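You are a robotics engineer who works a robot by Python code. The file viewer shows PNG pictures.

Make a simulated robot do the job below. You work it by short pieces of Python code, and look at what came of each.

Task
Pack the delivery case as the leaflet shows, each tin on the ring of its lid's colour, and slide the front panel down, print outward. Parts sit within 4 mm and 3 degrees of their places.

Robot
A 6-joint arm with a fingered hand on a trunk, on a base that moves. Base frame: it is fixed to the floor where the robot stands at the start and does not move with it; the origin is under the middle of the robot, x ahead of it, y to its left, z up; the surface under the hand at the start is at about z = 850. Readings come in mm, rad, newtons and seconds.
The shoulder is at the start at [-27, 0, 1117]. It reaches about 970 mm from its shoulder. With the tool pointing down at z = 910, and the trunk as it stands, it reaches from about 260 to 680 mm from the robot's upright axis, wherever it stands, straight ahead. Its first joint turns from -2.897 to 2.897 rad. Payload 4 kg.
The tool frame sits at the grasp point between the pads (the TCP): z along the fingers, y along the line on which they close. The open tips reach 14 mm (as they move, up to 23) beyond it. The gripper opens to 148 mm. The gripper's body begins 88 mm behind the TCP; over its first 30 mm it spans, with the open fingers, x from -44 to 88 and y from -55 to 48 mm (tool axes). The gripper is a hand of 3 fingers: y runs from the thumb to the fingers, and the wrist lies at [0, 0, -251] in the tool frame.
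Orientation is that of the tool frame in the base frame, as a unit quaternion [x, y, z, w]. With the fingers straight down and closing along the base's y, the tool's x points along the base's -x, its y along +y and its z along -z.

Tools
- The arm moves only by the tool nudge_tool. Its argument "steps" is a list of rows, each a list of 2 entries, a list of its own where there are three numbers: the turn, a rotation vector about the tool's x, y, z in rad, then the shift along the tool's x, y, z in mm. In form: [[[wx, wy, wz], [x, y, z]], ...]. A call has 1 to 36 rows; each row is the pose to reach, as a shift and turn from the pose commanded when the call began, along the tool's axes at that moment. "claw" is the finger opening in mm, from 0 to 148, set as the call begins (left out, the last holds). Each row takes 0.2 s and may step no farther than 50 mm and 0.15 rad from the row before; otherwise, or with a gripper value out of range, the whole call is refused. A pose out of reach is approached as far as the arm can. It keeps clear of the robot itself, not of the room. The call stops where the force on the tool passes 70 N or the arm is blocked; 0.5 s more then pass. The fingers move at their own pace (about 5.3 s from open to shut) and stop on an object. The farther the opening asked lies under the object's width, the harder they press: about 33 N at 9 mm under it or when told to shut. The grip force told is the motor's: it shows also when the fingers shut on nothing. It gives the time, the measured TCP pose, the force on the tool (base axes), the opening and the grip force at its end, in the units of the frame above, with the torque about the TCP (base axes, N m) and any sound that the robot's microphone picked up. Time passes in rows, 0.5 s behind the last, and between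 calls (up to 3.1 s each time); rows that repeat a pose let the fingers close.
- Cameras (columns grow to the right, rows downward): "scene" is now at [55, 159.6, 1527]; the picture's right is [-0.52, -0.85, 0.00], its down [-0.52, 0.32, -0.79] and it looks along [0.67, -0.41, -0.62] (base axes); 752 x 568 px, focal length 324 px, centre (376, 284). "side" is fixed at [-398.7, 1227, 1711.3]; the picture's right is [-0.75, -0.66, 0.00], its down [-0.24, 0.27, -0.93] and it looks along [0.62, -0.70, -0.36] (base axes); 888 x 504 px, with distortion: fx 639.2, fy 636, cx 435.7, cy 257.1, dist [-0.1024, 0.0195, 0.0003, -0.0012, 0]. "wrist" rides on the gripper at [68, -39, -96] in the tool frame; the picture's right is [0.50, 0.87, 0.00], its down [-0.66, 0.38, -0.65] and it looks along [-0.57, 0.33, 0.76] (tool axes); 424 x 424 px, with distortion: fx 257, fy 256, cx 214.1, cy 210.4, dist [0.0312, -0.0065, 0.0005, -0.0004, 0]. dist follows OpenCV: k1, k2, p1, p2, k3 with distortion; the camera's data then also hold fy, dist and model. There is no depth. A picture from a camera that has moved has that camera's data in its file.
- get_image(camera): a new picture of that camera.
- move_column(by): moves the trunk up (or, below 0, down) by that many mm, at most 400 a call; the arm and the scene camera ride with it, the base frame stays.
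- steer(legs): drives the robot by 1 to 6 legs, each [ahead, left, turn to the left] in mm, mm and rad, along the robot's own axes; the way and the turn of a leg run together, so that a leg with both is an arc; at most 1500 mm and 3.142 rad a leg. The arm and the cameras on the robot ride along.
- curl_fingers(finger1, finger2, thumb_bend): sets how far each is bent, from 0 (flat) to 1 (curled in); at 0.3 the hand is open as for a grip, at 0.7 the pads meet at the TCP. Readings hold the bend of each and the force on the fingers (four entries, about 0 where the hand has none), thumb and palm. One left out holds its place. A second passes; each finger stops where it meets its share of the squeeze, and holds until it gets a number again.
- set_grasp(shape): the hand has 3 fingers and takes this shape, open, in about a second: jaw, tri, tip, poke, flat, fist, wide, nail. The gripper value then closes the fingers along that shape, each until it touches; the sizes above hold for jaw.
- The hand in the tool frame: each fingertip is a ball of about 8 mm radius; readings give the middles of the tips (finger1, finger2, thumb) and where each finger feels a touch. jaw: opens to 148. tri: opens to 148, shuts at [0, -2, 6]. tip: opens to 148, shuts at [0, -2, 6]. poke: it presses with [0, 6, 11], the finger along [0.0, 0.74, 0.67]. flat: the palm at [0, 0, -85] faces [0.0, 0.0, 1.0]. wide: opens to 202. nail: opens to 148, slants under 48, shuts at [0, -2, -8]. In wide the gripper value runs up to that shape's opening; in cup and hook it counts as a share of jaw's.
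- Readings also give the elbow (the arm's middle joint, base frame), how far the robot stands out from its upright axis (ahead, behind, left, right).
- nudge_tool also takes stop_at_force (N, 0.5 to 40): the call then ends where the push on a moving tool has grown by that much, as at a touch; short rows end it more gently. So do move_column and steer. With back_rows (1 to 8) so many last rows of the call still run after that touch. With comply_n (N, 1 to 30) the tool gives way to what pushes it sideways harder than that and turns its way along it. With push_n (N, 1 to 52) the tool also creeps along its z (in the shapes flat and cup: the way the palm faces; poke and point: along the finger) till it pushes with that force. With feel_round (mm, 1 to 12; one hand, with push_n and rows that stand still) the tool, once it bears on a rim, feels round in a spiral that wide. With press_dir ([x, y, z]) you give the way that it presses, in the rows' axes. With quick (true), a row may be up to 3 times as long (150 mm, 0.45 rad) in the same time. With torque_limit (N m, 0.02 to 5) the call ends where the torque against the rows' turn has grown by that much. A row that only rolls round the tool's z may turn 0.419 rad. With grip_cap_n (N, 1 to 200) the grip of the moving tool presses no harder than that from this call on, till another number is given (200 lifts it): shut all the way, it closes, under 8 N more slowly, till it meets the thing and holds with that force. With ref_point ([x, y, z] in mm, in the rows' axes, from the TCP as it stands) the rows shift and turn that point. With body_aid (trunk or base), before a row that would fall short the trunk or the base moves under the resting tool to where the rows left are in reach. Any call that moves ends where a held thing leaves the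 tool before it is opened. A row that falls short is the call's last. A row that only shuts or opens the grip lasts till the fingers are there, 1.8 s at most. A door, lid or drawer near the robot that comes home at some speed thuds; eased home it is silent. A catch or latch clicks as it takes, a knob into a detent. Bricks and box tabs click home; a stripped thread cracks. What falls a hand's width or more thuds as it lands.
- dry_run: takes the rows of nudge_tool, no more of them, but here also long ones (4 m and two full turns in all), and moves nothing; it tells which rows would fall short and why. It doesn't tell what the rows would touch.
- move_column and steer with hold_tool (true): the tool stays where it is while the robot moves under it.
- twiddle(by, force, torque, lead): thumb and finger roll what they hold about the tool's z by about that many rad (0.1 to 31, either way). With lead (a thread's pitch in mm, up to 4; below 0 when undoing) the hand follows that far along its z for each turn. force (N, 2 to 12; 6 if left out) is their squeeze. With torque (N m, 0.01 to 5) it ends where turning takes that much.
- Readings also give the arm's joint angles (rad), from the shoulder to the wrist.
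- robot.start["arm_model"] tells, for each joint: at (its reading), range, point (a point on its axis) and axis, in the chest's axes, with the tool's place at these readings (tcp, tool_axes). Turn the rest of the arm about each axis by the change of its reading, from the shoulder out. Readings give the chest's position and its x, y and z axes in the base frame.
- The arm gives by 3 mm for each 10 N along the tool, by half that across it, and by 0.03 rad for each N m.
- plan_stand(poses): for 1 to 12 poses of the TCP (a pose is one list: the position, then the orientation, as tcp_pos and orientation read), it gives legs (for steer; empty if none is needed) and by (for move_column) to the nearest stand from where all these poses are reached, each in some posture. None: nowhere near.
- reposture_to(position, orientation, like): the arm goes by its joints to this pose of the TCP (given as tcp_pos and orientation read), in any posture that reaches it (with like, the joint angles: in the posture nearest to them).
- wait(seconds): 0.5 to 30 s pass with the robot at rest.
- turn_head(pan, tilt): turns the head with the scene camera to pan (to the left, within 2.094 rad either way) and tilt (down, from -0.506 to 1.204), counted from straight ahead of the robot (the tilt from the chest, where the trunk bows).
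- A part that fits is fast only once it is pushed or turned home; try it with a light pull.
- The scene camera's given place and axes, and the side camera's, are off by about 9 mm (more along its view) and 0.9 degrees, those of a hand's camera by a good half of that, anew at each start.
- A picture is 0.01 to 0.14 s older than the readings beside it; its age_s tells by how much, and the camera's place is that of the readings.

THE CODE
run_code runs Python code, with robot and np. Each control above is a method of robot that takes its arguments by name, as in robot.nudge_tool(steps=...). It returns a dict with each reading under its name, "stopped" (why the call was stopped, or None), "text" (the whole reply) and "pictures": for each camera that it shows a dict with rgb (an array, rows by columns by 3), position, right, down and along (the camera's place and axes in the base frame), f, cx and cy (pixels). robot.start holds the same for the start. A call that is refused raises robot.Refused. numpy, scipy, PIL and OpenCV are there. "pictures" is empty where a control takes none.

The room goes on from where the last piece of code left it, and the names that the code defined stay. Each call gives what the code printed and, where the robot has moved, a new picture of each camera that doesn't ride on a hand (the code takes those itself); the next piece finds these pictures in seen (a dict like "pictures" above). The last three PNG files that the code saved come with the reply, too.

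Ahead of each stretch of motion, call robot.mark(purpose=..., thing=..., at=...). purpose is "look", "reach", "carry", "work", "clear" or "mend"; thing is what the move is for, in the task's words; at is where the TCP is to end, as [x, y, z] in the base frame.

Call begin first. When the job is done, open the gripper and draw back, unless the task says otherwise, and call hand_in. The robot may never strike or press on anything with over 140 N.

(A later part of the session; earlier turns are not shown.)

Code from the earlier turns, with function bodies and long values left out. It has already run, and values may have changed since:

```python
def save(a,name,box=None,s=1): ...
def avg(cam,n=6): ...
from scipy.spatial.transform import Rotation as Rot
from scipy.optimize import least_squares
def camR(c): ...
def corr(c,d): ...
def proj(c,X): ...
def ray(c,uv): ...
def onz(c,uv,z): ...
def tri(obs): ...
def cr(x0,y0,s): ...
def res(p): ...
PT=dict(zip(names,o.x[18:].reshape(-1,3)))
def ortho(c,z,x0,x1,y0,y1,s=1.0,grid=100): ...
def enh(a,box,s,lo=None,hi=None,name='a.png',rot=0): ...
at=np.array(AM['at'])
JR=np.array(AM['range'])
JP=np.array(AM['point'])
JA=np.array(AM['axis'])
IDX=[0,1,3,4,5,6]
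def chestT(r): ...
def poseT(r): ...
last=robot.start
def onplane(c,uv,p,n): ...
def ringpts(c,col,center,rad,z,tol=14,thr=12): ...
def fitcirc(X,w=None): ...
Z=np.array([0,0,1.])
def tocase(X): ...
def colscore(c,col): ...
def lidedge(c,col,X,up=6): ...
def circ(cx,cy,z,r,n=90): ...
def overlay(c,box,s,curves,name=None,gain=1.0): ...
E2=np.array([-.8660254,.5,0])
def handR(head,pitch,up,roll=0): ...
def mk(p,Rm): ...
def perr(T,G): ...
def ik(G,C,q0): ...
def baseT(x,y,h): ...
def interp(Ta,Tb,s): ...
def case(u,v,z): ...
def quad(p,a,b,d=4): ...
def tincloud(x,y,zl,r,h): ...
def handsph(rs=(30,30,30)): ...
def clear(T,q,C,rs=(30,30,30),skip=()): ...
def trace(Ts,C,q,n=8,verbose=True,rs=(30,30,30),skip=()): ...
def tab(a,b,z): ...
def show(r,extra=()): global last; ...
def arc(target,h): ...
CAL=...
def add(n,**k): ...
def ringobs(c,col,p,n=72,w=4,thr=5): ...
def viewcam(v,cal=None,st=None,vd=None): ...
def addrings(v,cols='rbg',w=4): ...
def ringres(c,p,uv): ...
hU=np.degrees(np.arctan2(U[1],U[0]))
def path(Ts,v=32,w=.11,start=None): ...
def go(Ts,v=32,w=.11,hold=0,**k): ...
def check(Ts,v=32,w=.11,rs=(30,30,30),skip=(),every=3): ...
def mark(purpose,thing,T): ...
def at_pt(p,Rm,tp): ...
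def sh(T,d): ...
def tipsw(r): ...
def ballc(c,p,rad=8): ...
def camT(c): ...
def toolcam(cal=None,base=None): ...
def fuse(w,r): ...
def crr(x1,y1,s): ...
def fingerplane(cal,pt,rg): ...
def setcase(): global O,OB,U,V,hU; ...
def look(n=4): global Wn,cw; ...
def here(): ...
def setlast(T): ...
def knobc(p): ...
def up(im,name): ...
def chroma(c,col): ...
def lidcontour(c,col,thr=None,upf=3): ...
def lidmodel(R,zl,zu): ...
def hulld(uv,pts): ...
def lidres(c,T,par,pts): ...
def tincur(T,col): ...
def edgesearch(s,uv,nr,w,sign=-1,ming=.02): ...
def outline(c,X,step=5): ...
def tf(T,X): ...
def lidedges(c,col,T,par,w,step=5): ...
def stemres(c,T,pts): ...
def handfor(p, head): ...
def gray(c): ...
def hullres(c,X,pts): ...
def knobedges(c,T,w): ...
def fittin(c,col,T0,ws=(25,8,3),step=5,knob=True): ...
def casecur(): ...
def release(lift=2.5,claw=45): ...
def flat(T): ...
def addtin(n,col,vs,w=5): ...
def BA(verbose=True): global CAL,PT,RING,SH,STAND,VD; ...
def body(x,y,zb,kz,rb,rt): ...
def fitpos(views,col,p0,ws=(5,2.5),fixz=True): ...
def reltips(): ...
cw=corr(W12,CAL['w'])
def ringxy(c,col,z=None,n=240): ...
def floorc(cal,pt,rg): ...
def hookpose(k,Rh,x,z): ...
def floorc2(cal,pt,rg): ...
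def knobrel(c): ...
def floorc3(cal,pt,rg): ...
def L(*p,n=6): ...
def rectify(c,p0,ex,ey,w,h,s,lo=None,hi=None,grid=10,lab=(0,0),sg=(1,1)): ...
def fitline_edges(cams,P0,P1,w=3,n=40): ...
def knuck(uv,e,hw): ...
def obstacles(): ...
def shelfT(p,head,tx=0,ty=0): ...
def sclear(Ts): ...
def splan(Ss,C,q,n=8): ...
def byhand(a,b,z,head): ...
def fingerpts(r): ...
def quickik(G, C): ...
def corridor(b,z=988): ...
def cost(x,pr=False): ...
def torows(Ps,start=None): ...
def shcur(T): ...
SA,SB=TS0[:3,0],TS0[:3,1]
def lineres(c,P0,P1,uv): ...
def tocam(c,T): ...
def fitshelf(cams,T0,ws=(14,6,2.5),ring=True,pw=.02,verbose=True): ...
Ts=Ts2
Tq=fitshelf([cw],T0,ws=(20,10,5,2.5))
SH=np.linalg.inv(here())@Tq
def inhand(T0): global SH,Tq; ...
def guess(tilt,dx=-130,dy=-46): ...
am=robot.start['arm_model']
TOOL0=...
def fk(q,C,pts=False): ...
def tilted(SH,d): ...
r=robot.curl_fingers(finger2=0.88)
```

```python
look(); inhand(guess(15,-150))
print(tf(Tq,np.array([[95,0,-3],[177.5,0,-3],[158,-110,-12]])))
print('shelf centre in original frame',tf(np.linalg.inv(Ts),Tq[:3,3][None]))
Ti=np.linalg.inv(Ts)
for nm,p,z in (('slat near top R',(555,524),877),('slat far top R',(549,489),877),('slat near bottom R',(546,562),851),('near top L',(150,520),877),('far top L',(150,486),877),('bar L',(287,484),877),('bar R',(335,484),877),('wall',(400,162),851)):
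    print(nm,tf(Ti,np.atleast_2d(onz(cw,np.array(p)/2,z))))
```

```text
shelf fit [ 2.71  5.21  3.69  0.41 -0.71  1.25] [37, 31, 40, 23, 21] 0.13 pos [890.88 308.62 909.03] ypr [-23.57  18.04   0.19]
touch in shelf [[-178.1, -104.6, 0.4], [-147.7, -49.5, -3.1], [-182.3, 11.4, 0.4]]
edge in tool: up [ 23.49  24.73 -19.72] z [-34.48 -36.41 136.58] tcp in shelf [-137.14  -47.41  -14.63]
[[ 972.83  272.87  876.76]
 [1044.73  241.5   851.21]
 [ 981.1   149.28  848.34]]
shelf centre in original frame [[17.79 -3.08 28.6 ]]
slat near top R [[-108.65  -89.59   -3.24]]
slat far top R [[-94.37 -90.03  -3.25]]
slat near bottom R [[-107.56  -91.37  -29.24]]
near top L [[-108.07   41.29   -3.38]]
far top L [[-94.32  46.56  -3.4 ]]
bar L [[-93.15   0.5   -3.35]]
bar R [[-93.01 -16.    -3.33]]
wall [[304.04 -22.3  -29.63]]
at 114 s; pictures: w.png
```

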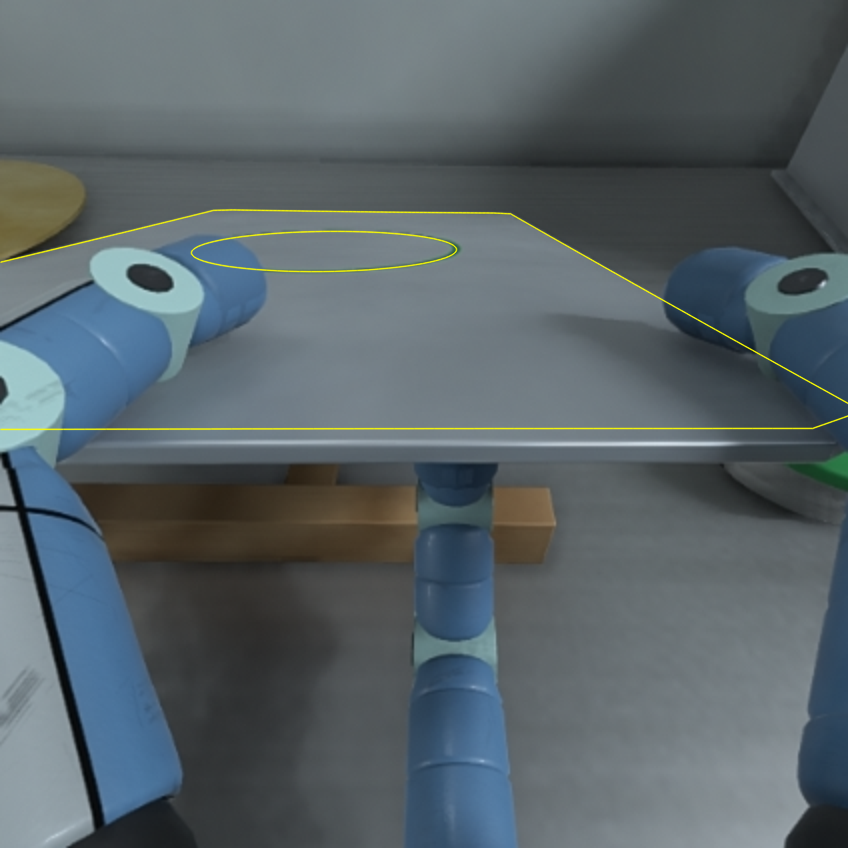

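```python
setlast(here())
Pv=tf(Tq,np.array([[95,0,-3]]))[0]
Rr=Rot.from_rotvec(-np.radians(7)*Tq[:3,1]).as_matrix()
M=mk(Pv,Rr)@mk(-Pv,np.eye(3))@mk(-Tq[:3,0]*62,np.eye(3))
T1=M@here();print(T1[:3,3],np.degrees(np.arcsin(-T1[2,2])))
check([T1],v=10,w=.03,rs=(58,5,58),skip=('slat',))
```

```text
[687.24 345.92 921.52] -3.251504106038253
1 [ -10.   49.  132. -150.   97.  -57.] err 0.0 min5 94 step 2  {'tab': 22}
2 [ -12.   53.  134. -147.  105.  -54.] err 0.0 min5 100 step 3  {'tab': 13}
3 [ -14.   56.  135. -144.  110.  -51.] err 0.0 min5 107 step 2  {'tab': 7}
9 every row is in reach
fingertips at the last pose, as now bent (base frame): [[670.0, 298.0, 947.0], [674.0, 353.0, 928.0], [710.0, 388.0, 949.0]]
at 114 s; pictures: scene, side
```

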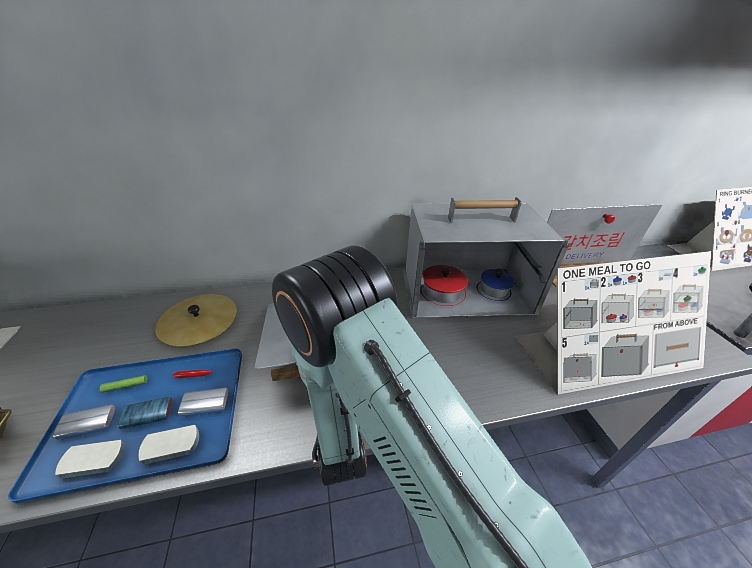

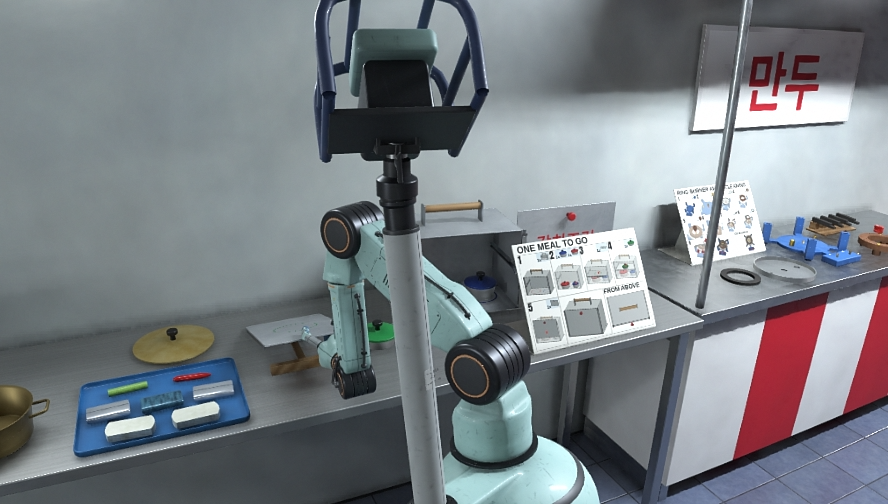

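```python
Rr=Rot.from_rotvec(-np.radians(6.3)*Tq[:3,1]).as_matrix()
M=mk(Pv,Rr)@mk(-Pv,np.eye(3))@mk(-Tq[:3,0]*60,np.eye(3))
T1=M@here()
mark('mend','shelf',T1)
r=go([T1],v=9,w=.03)
look(); inhand(here()@SH)
print('shelf centre in original frame',tf(np.linalg.inv(Ts),Tq[:3,3][None]))
```

```text
stopped None; t 116.7; tcp_pos [689.3, 347.6, 924.1]; wrist_force [0.7, -0.7, 0.3]; wrist_torque [0.04, 0.39, -0.03]; finger_gap 84.0; finger_force 12.3; bend [0.43, 0.82, 0.41]; finger forces [7.0, 13.8, 0.1, 0.0, 3.8, 0.1]; fingertips [[47.7, 33.1, 6.1], [6.0, -2.4, -12.9], [-0.2, -54.3, 4.7]]; q [ -14.   55.  136. -144.  109.  -52.]
  > touch: [[50.4, 37.9, -35.0], [12.9, -5.2, -8.3], [-6.7, -62.7, -40.6]]
  > joints allow a turn about the tool's z of: [3.84, -2.094]
rows 10 err mm [-0.25  2.7  -0.56] deg [ 0.09  0.15 -0.02]
shelf fit [ 0.41  0.25 -0.07  0.14 -0.07  0.11] [40, 30, 40, 17, 22] 0.12 pos [835.04 335.28 911.55] ypr [-23.47  11.8    0.43]
touch in shelf [[-179.0, -104.3, 1.6], [-149.1, -49.0, -3.0], [-181.9, 11.4, -0.1]]
edge in tool: up [ 22.83  24.35 -20.04] z [-34.02 -36.08 137.03] tcp in shelf [-137.66  -47.43  -14.28]
shelf centre in original frame [[-44.08  -2.16  31.17]]
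at 117 s; pictures: scene, side, w.png
```

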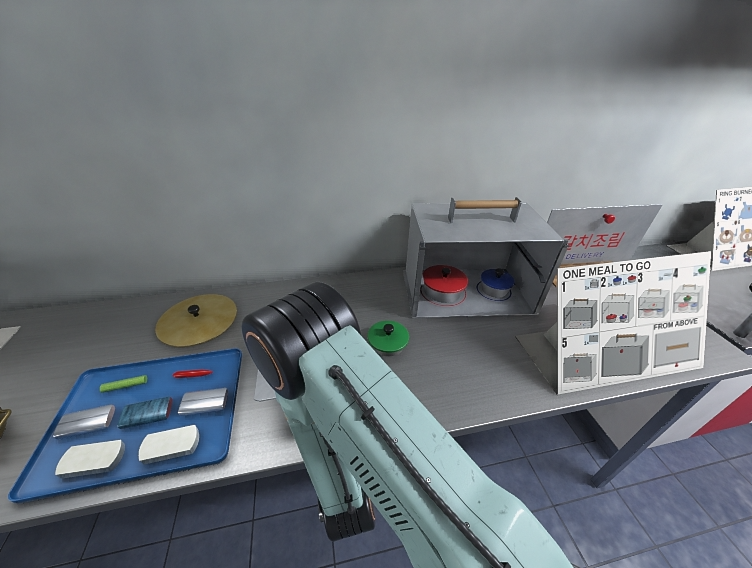

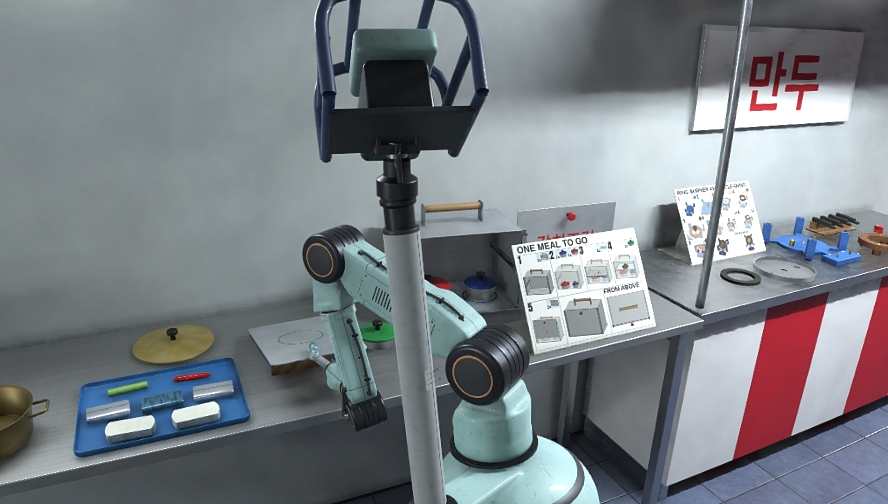

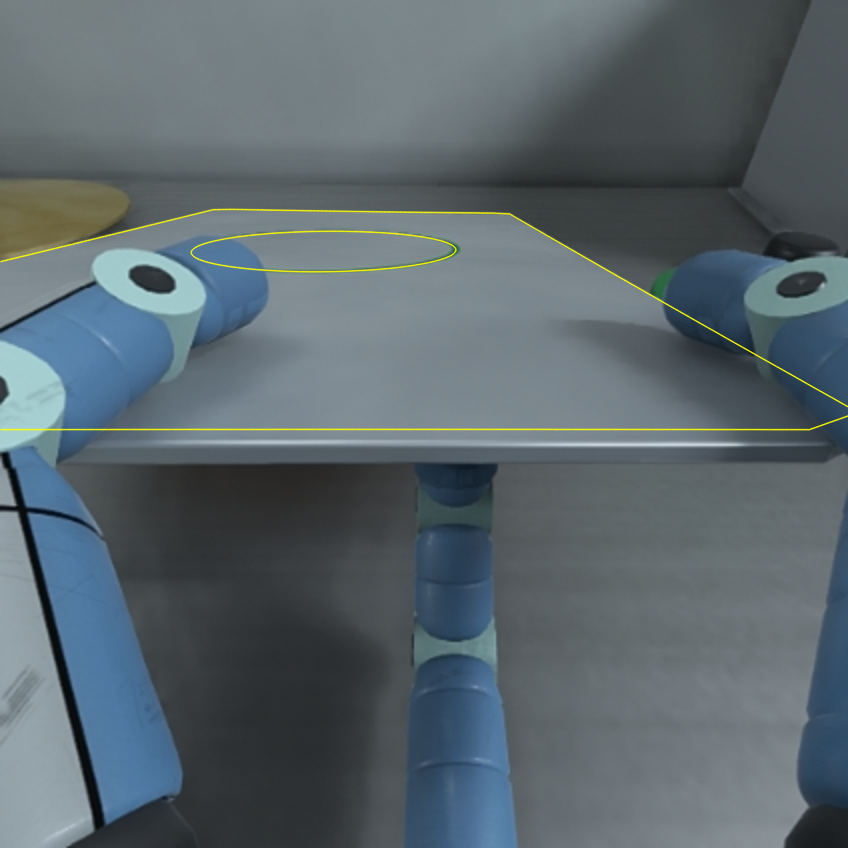

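```python
setlast(here()); Th=here()
r=robot.curl_fingers(finger2=0.47); show(r)
setlast(Th)
p=Th[:3,3]+SA*16;p[2]=917.8
T1=mk(p,handR(-24.0,12,-E2))
mark('mend','shelf',T1)
r=go([T1],v=9,w=.04)
look(); 
Tq=fitshelf([cw],sh(Ts,-SA*30),ws=(40,20,10,5,2.5)); inhand(Tq)
print('shelf centre in original frame',tf(np.linalg.inv(Ts),Tq[:3,3][None]), tf(np.linalg.inv(Tq),tipsw(last)))
```

```text
stopped None; t 117.9; tcp_pos [690.5, 345.7, 925.9]; wrist_force [3.1, -2.1, 6.2]; wrist_torque [-0.01, 0.11, 0.05]; finger_gap 85.6; finger_force 4.4; bend [0.44, 0.52, 0.44]; finger forces [0.0, 8.5, 0.0, 0.0, 0.0, 0.1]; fingertips [[46.9, 29.6, 5.3], [-36.3, 20.6, 2.3], [0.1, -57.8, 6.5]]; q [ -14.   55.  135. -144.  109.  -51.]
  > mean force: [0.28, -0.1, -0.72]
  > touch: [-, [-64.3, 37.4, -47.1], -]
stopped None; t 120.3; tcp_pos [704.4, 339.8, 918.4]; wrist_force [1.6, -1.3, 1.1]; wrist_torque [-0.03, 0.02, 0.01]; finger_gap 85.6; finger_force 1.8; bend [0.44, 0.48, 0.44]; finger forces [0.0, 4.0, 0.0, 0.0, 0.1, 0.0]; fingertips [[46.9, 29.6, 5.3], [-42.5, 26.3, 1.1], [0.1, -57.8, 6.5]]; q [ -12.   45.  138. -149.   89.  -56.]
  > touch: [-, [-61.1, 36.7, -14.1], -]
  > joints allow a turn about the tool's z of: [3.84, -1.92]
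rows 9 err mm [ 0.02 -0.24  0.6 ] deg [-0.07 -0.69  0.06]
shelf fit [10.58  2.4   0.16  0.13  0.3   1.5 ] [62, 40, 40, 28, 23] 0.13 pos [859.39 329.16 880.58] ypr [-23.16   0.25   0.2 ]
shelf fit [ 0. -0. -0.  0. -0. -0.] [62, 40, 40, 28, 23] 0.12 pos [859.39 329.16 880.58] ypr [-23.17   0.25   0.2 ]
touch in shelf [[-174.7, -52.3, -29.8]]
edge in tool: up [-42.49 -42.61  -8.37] z [-21.88 -23.28 151.62] tcp in shelf [-147.16  -51.37   37.41]
shelf centre in original frame [[-19.42   2.41   0.18]] [[-137.35 -100.29   61.64]
 [-155.39  -52.44  -11.89]
 [-134.22   -1.23   64.57]]
at 121 s; pictures: scene, side, w.png
```

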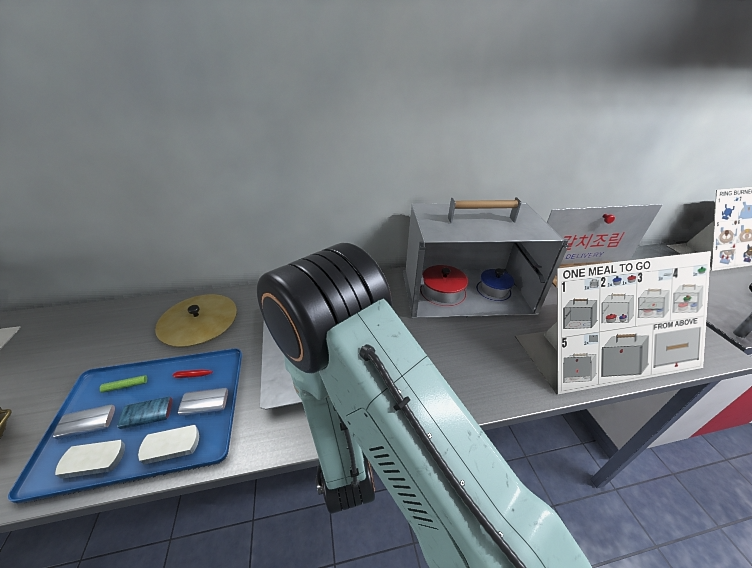

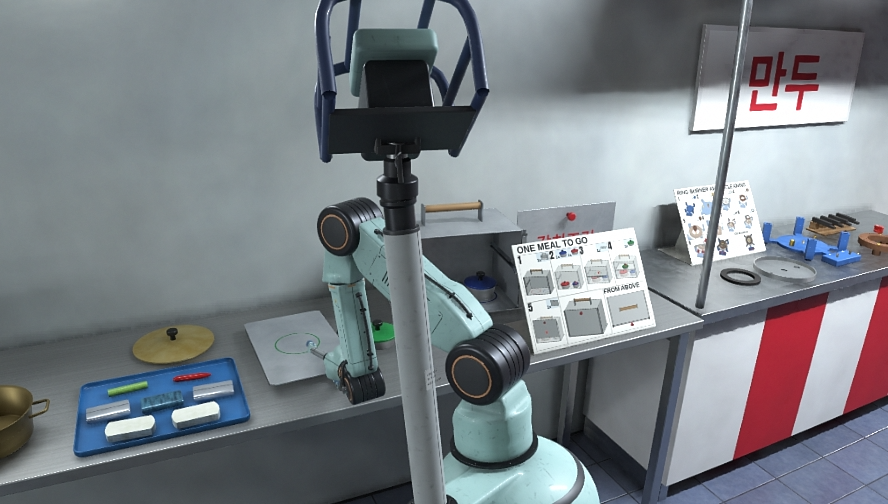

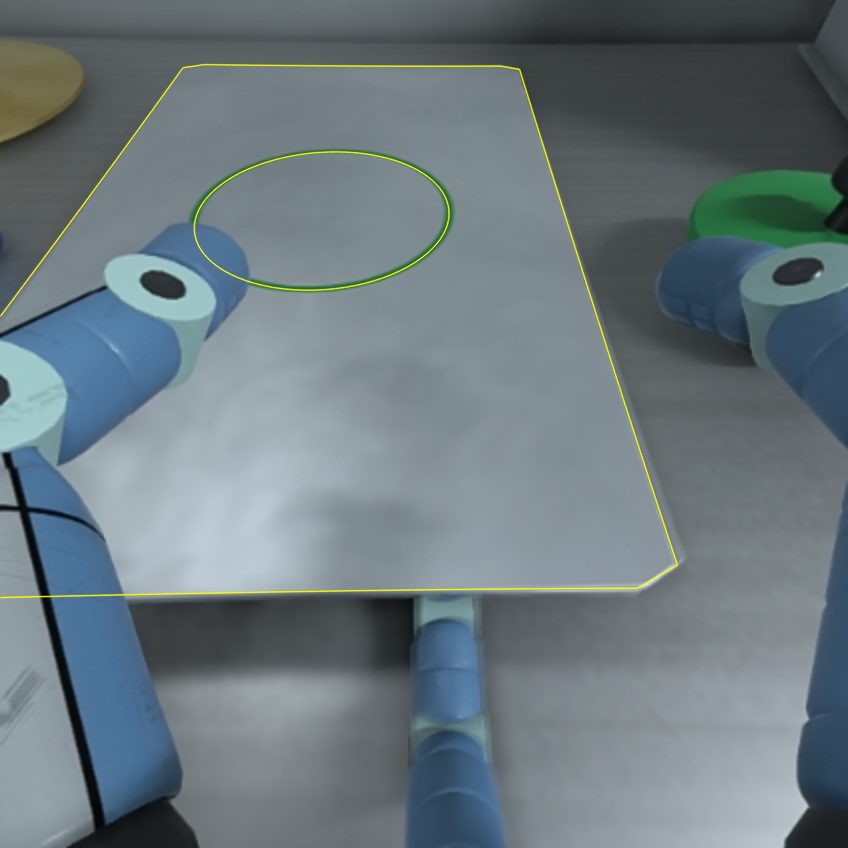

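```python
look(); Tq=fitshelf([cw],Tq,ws=(10,5,2.5)); setlast(here())
d=-118.5-tf(np.linalg.inv(Tq),here()[:3,3][None])[0,0];print(d)
p=here()[:3,3]+Tq[:3,0]*(d+1.5);p[2]=917.3
T1=mk(p,handR(-23.6,12,-E2))
mark('reach','shelf',T1)
r=go([T1],v=9,w=.04)
look(); inhand(Tq)
print('shelf centre in original frame',tf(np.linalg.inv(Ts),Tq[:3,3][None]), tf(np.linalg.inv(Tq),tipsw(last)))
```

```text
shelf fit [-0.33  0.49  0.19 -0.04  0.04  0.05] [62, 40, 40, 28, 23] 0.05 pos [859.27 329.73 880.77] ypr [-23.11   0.29   0.15]
28.402650423510863
stopped None; t 122.3; tcp_pos [732.6, 327.8, 917.7]; wrist_force [0.0, 0.1, 3.1]; wrist_torque [0.11, 0.08, -0.03]; finger_gap 85.7; finger_force 1.2; bend [0.44, 0.47, 0.44]; finger forces [0.1, 3.4, 0.1, 0.0, 0.0, 0.0]; fingertips [[46.9, 29.6, 5.3], [-42.2, 27.4, 3.7], [0.1, -57.8, 6.5]]; q [  -9.   44.  134. -153.   84.  -58.]
  > touch: [-, [-60.9, 38.2, -12.0], -]
  > joints allow a turn about the tool's z of: [4.014, -1.92]
rows 6 err mm [ 1.11 -0.1   0.4 ] deg [ 0.2  -0.05 -0.09]
shelf fit [ 0.74  0.3  -0.57 -0.08 -0.29 -0.21] [58, 39, 40, 25, 18] 0.07 pos [860.07 329.72 880.2 ] ypr [-23.33   0.     0.07]
touch in shelf [[-143.2, -53.9, -30.4]]
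edge in tool: up [-49.08 -49.43 -12.24] z [-51.68 -52.07 121.73] tcp in shelf [-116.5   -51.59   37.36]
shelf centre in original frame [[-19.04   3.2   -0.2 ]] [[-106.04 -101.4    61.58]
 [-123.16  -54.66  -12.37]
 [-103.58   -2.33   64.67]]
at 122 s; pictures: scene, side, w.png
```

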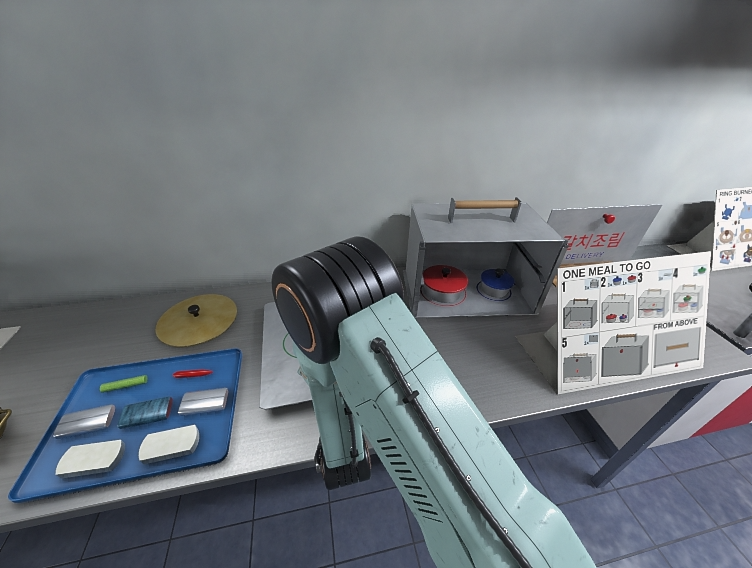

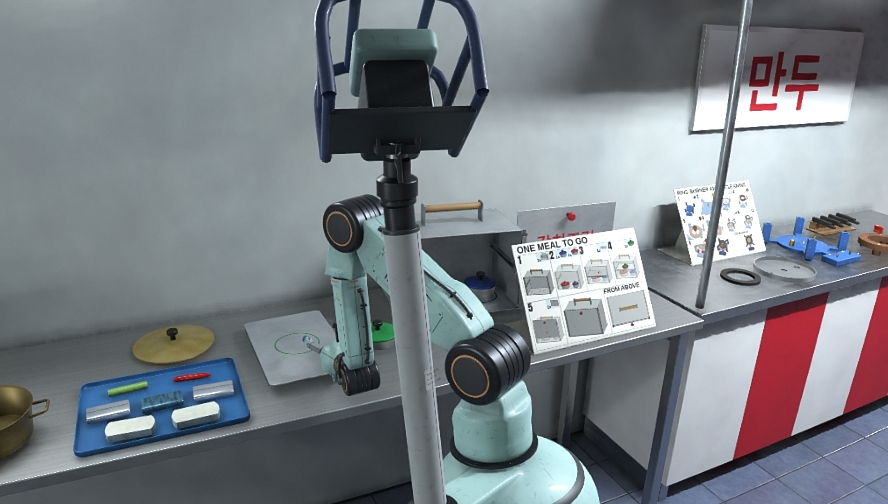

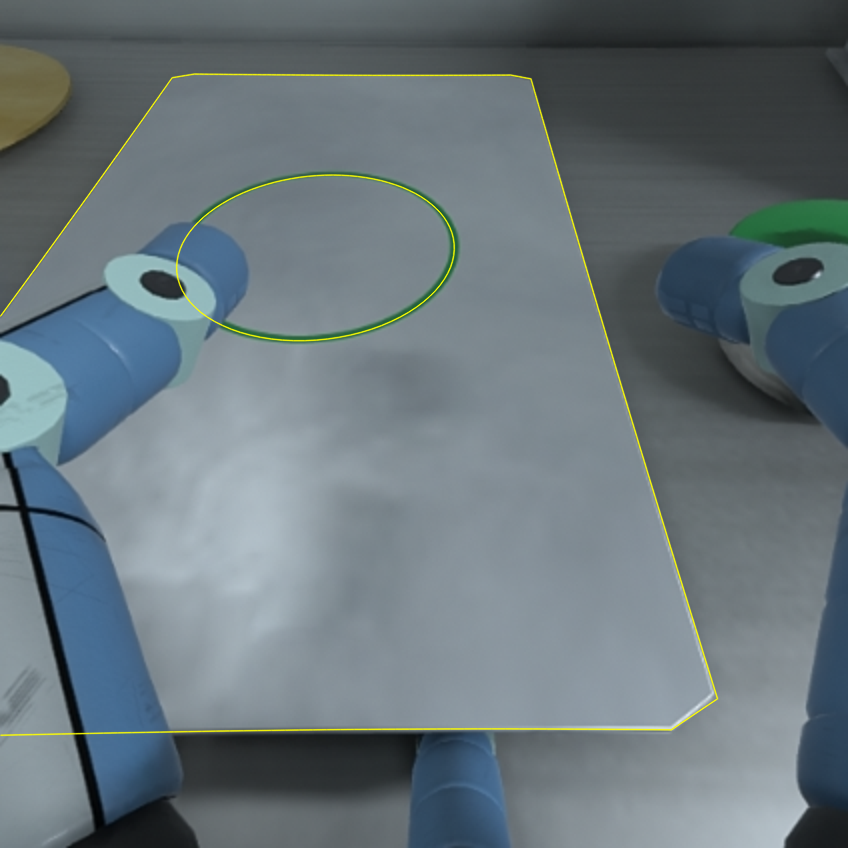

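```python
setlast(here()); Th=here()
dv=Tq[:3,0]*25-Z*6
T1=sh(Th,dv)
rows=torows([sh(Th,dv*s) for s in (.12,.32,.54,.75,.91,1)])
mark('reach','shelf',T1)
r1=robot.curl_fingers(finger2=0.84)
r=robot.nudge_tool(steps=rows); show(r1); show(r)
look(); 
overlay(cw,(0,0,424,424),2,shcur(guess(0,-120,-50)),'w.png',1.0);
```

```text
stopped None; t 123.6; tcp_pos [732.3, 327.4, 916.2]; wrist_force [-0.3, 0.6, -1.5]; wrist_torque [0.0, 0.0, -0.01]; finger_gap 85.7; finger_force 0.7; bend [0.44, 0.53, 0.44]; finger forces [0.1, 1.6, 0.1, 0.0, 0.0, 0.1]; fingertips [[46.9, 29.6, 5.3], [-33.2, 14.0, 12.0], [0.1, -57.8, 6.5]]; q [  -9.   44.  134. -153.   84.  -58.]
  > mean force: [-0.62, 0.0, -0.55]
  > touch: [-, [-27.4, 10.9, 10.5], -]
stopped None; t 125.4; tcp_pos [754.6, 318.1, 910.5]; wrist_force [-0.3, -0.6, -1.8]; wrist_torque [-0.02, 0.02, -0.02]; finger_gap 85.7; finger_force 0.3; bend [0.44, 0.63, 0.44]; finger forces [0.0, 1.2, 0.0, 0.0, 0.0, 0.1]; fingertips [[46.9, 29.6, 5.3], [-22.1, -11.1, 11.6], [0.1, -57.8, 6.5]]; q [  -7.   46.  130. -154.   81.  -59.]
  > touch: [-, [-15.9, -14.0, 11.4], -]
  > joints allow a turn about the tool's z of: [4.014, -1.92]
at 126 s; pictures: scene, side, w.png
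```

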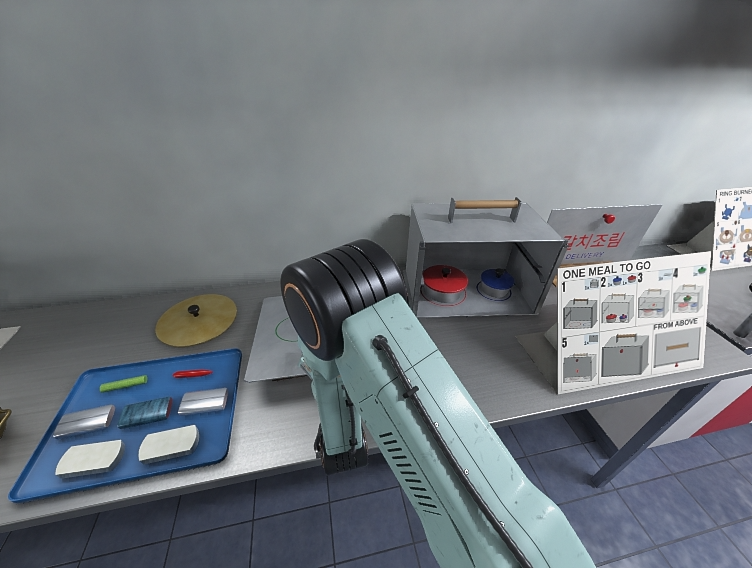

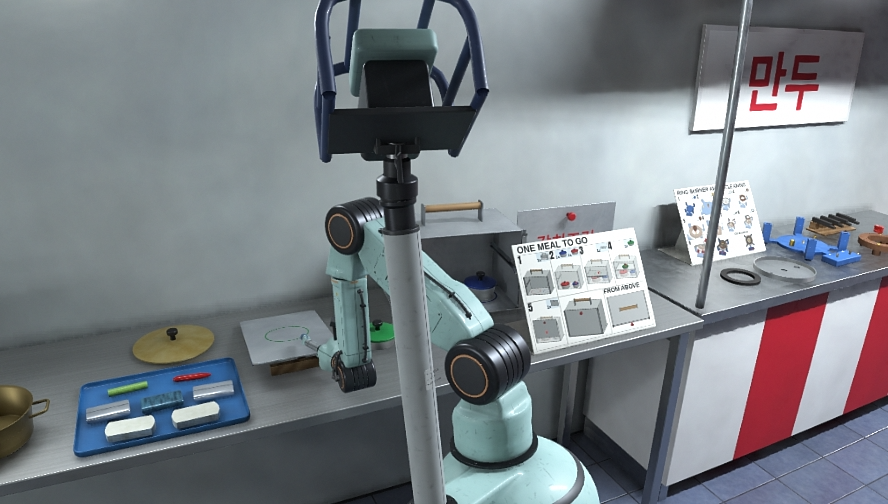

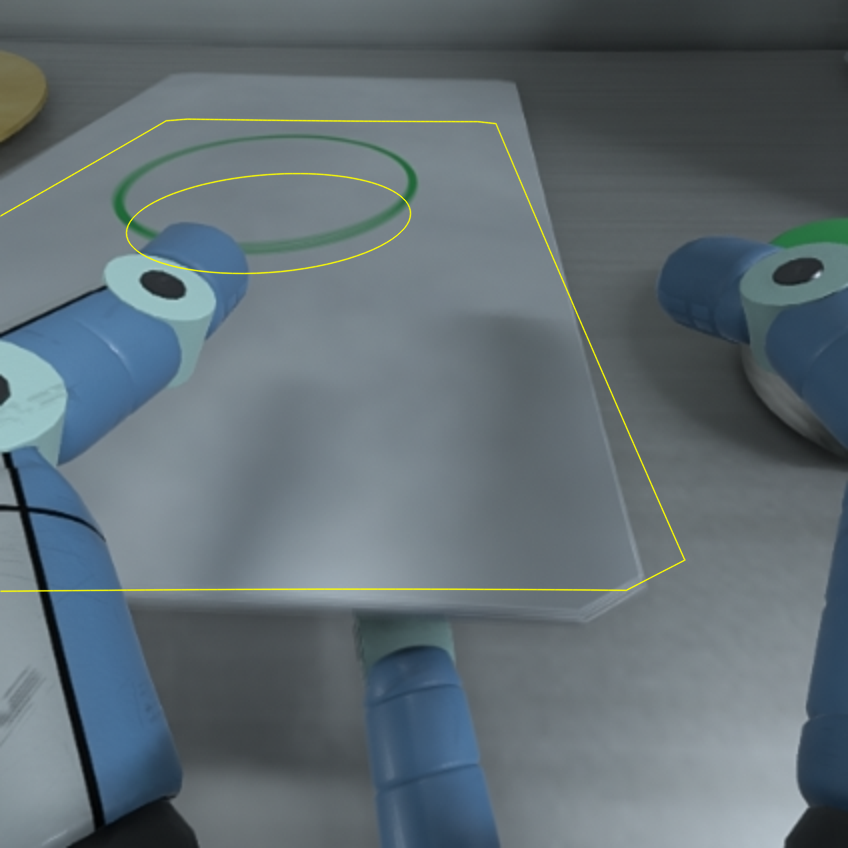

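```python
rr=robot.get_image(camera='wrist'); print({k:v for k,v in rr.items() if k not in('pictures',)})
look(); overlay(cw,(0,0,424,424),2,[],'w.png',1.0);
cs=corr(avg('scene',2),CAL['s']); cd=corr(avg('side',2),CAL['d'])
overlay(cs,(150,200,500,450),3,[],'s.png',1.0);overlay(cd,(180,250,440,420),4,[],'d.png',1.0);
```

```text
{'stopped': None, 'text': 'taken', 'taken': ''}
at 126 s; pictures: w.png, s.png, d.png
```

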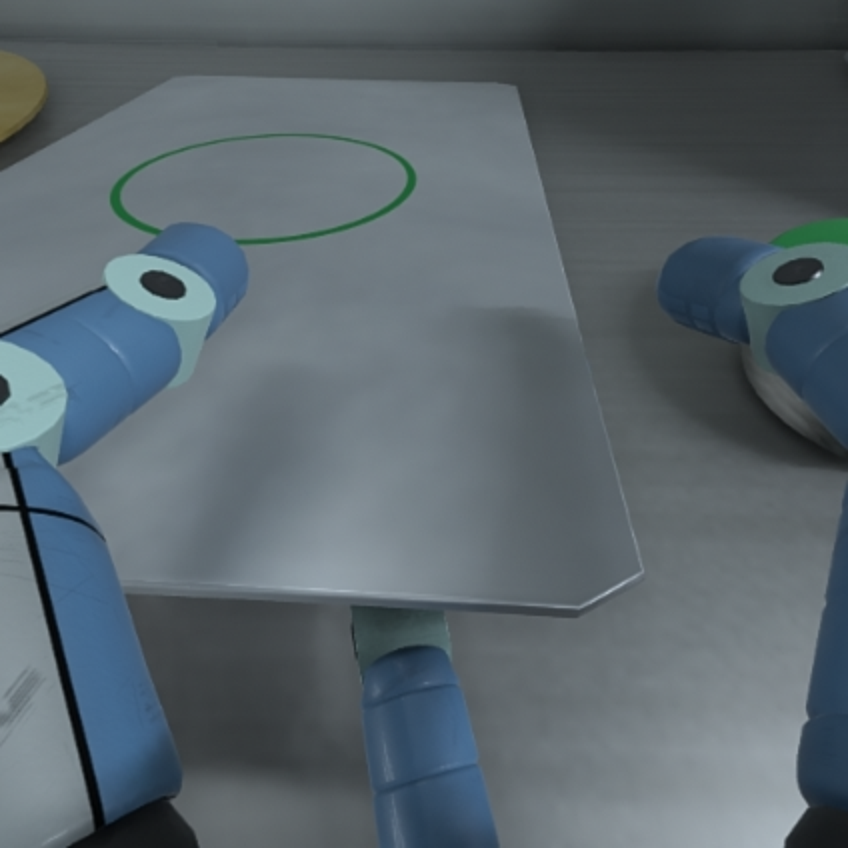

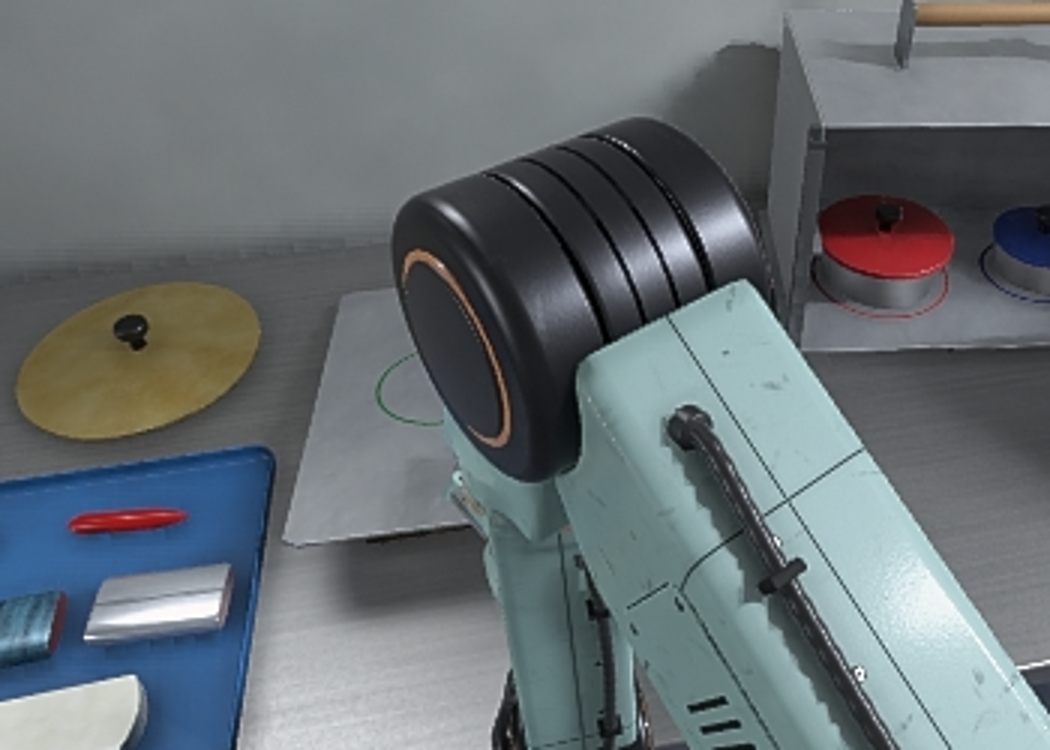

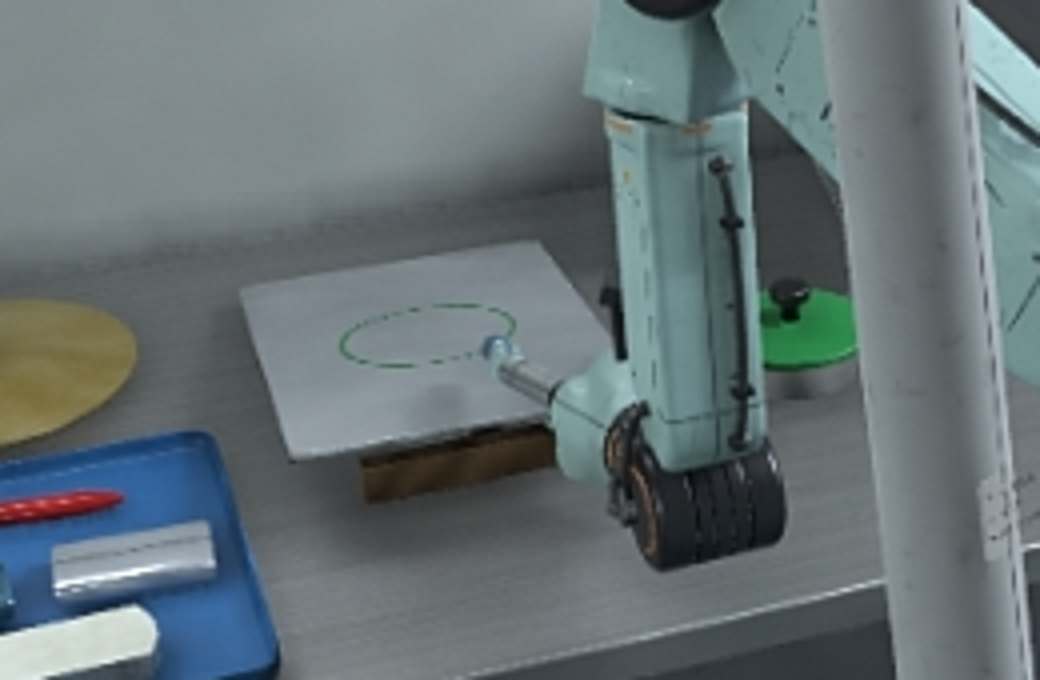

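```python
Tg=guess(-5,-116,-53)@mk([-116,-53,0],Rot.from_euler('Z',-3,degrees=True).as_matrix())@mk([116,53,0],np.eye(3))
Tq=fitshelf([cw],Tg,ws=(30,20,10)); inhand(Tq)
print('shelf centre in original frame',tf(np.linalg.inv(Ts),Tq[:3,3][None]), tf(np.linalg.inv(Tq),tipsw(last)))
```

```text
shelf fit [ 2.95  2.8   2.79  0.01  1.75 -0.16] [67, 40, 40, 20, 15] 0.15 pos [903.62 329.02 893.29] ypr [-26.78   8.6   -0.25]
shelf fit [ 0.24 -0.15 -0.06  0.06  0.01 -0.02] [67, 40, 40, 20, 14] 0.13 pos [903.76 328.78 893.2 ] ypr [-26.8    8.61  -0.19]
touch in shelf [[-119.2, -56.7, -10.0]]
edge in tool: up [-0.38  0.23  9.93] z [-49.63 -44.11 129.91] tcp in shelf [-129.11  -77.3    -2.5 ]
shelf centre in original frame [[21.07 20.59 12.74]] [[-119.99 -125.34   23.24]
 [-119.83  -55.58  -16.65]
 [-124.09  -26.32   26.07]]
at 126 s; pictures: w.png
```

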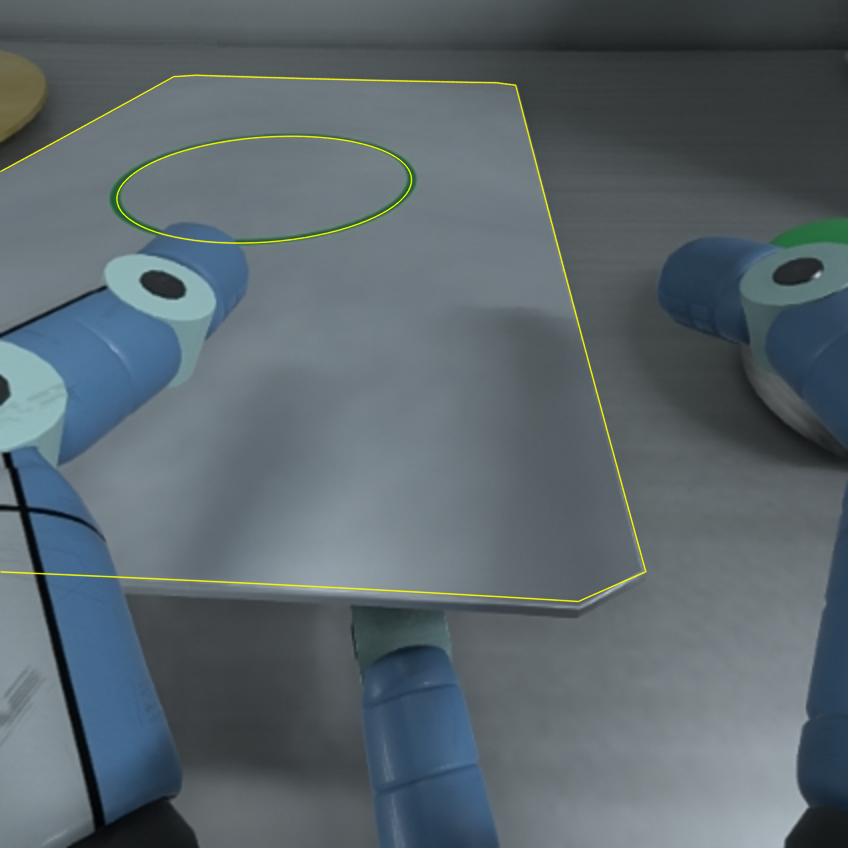

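```python
setlast(here()); Th=here()
tp=np.array([-16,-19,11.]);pw_=tf(Th,tp[None])[0]
R1=handR(-23.0,21,-E2);T1=mk(pw_+Z*6+Tq[:3,0]*1-R1@tp,R1)
mark('reach','shelf',T1)
r=go([T1],v=9,w=.045)
Th=poseT(last);dv=SA*14-Z*4
rows=torows([sh(Th,dv*s) for s in (.12,.32,.54,.75,.91,1)])
r1=robot.curl_fingers(finger2=0.85)
if r1['bend'][1]<0.72 and abs(np.array(r1['fingertips'][1])@[.5,.866,0])<8:
    r=robot.nudge_tool(steps=rows); show(r1); show(r)
else: show(r1)
look(); 
overlay(cw,(0,0,424,424),2,shcur(guess(-7,-130,-50)),'w.png',1.0);
```

```text
stopped None; t 127.7; tcp_pos [757.8, 317.4, 918.0]; wrist_force [0.9, 0.0, 0.7]; wrist_torque [-0.05, 0.02, -0.01]; finger_gap 85.4; finger_force 1.8; bend [0.44, 0.75, 0.44]; finger forces [0.1, 2.4, 0.1, 0.0, 0.8, 0.1]; fingertips [[46.9, 29.6, 5.3], [-2.0, -24.6, 2.1], [0.1, -57.8, 6.5]]; q [  -6.   38.  131. -155.   66.  -62.]
  > touch: [-, [3.6, -27.4, 1.6], [-5.9, -54.6, 7.0]]
  > joints allow a turn about the tool's z of: [4.014, -1.92]
rows 6 err mm [0.99 1.   0.3 ] deg [-0.06 -0.06 -0.09]
stopped None; t 129.0; tcp_pos [757.8, 317.4, 918.4]; wrist_force [0.8, 0.1, -0.8]; wrist_torque [0.02, -0.02, 0.04]; finger_gap 84.8; finger_force 0.3; bend [0.44, 0.63, 0.44]; finger forces [0.0, 1.2, 0.1, 0.0, 0.0, 0.0]; fingertips [[46.9, 29.6, 5.3], [-4.6, 19.2, 11.6], [0.3, -56.9, 6.0]]; q [  -6.   38.  131. -155.   66.  -62.]
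  > mean force: [0.0, -0.1, -0.88]
  > touch: [-, [0.1, 16.0, 10.9], -]
at 130 s; pictures: scene, side, w.png
```

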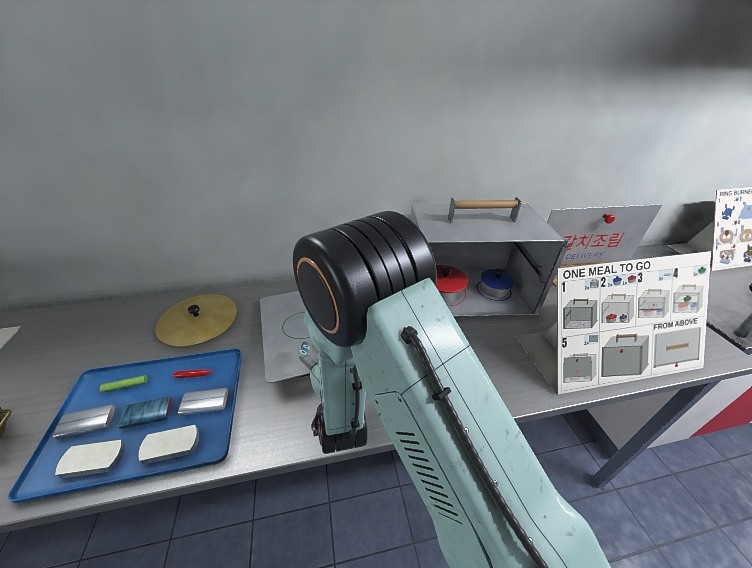

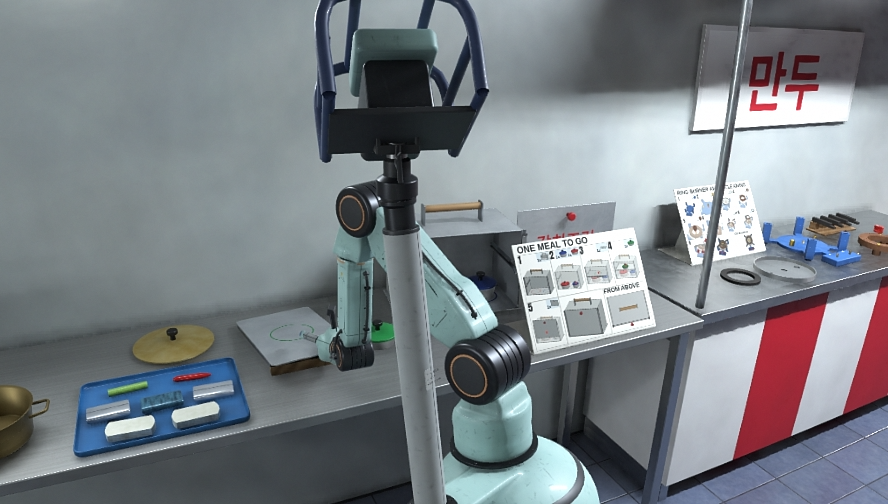

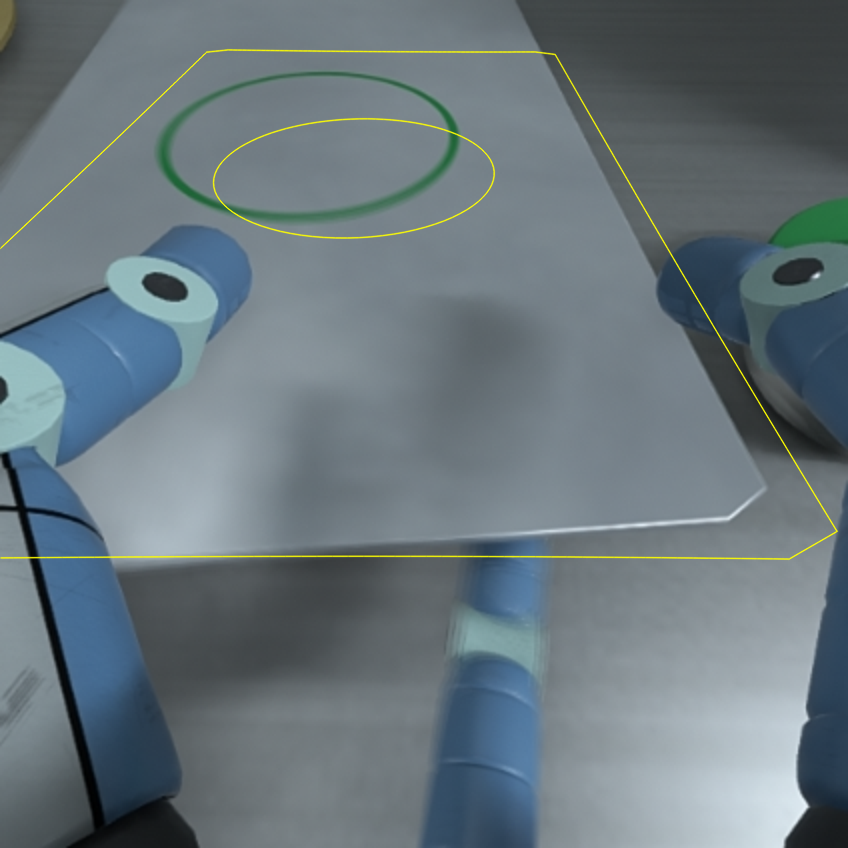

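```python
look(1); overlay(cw,(0,0,424,424),2,[],'w.png',1.0);
```

```text
at 130 s; pictures: w.png
```

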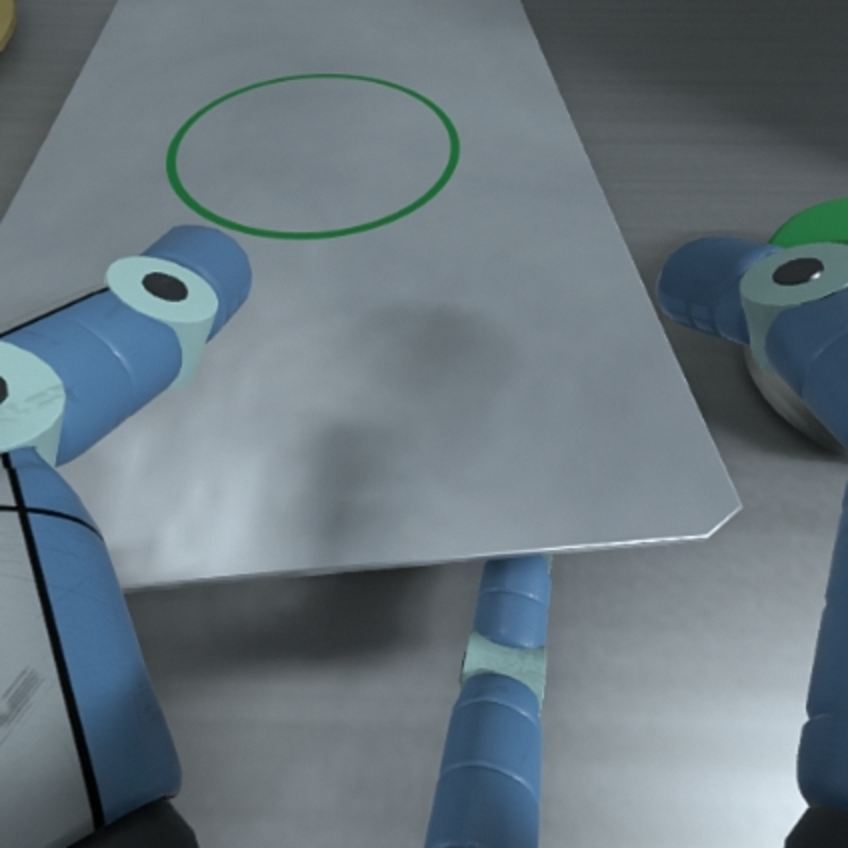

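```python
look()
def shelf_from_pts(pts,T_,ringc=None):
    def res(p):
        T=T_@mk(p[:3],Rot.from_rotvec(p[3:]/57.3).as_matrix());cl=tocam(cw,T);r=[p*.01]
        for P_,uv in pts:
            P_=np.array(P_,float)
            if P_.ndim==1: r.append((proj(cl,P_[None])[0]-np.array(uv)/2))
            else: r.append(lineres(cl,P_[0],P_[1],np.array([uv])/2))
        if ringc is not None: r.append(ringres(cl,np.array([.3,0,.4,57.47]),np.array(ringc)/2))
        return np.concatenate(r)
    o=least_squares(res,np.zeros(6));p=o.x;print(o.fun.round(1));return T_@mk(p[:3],Rot.from_rotvec(p[3:]/57.3).as_matrix())
NE=[[-177.5,-100,0],[-177.5,100,0]];RE=[[-170,-110.5,0],[170,-110.5,0]];LE=[[-170,110.5,0],[170,110.5,0]]
Tg=shelf_from_pts([(NE,(130,588)),(NE,(705,536)),(RE,(740,505)),(RE,(523,0)),(LE,(118,0)),(LE,(0,220))],Tq,[(171,160),(455,148),(320,75),(300,236)])
inhand(Tg)
print('shelf centre in original frame',tf(np.linalg.inv(Ts),Tq[:3,3][None]), tf(np.linalg.inv(Tq),tipsw(last)), tf(np.linalg.inv(Ts),tipsw(last)))
print(tf(Tq,np.array([[-130,-110,-12],[-130,-50,-3],[80,0,-3]])))
```

```text
[ 0.1 -0.1 -0.1 -0.  -0.   0.1 -0.3  0.4 -0.2  0.3  0.2 -0.4 -0.  -0.2  0.2 -0. ]
shelf fit [-0.   -0.1  -0.3   0.13  0.21  0.16] [72, 33, 20, 23] 0.09 pos [908.4  309.5  885.06] ypr [-17.72   4.13   0.54]
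touch in shelf [[-141.5, -53.2, 11.7]]
edge in tool: up [-28.27 -30.75  21.25] z [-15.88 -24.77 149.26] tcp in shelf [-148.39  -38.58   22.42]
shelf centre in original frame [[33.32  5.    4.61]] [[-139.93  -88.1    46.38]
 [-142.04  -53.06    6.78]
 [-129.4     9.56   48.79]] [[ -91.22  -99.29   60.33]
 [-100.43  -64.77   21.28]
 [ -92.35   -1.07   62.79]]
[[750.55 244.59 881.42]
 [769.44 301.45 890.96]
 [984.21 285.31 876.3 ]]
at 130 s; pictures: w.png
```

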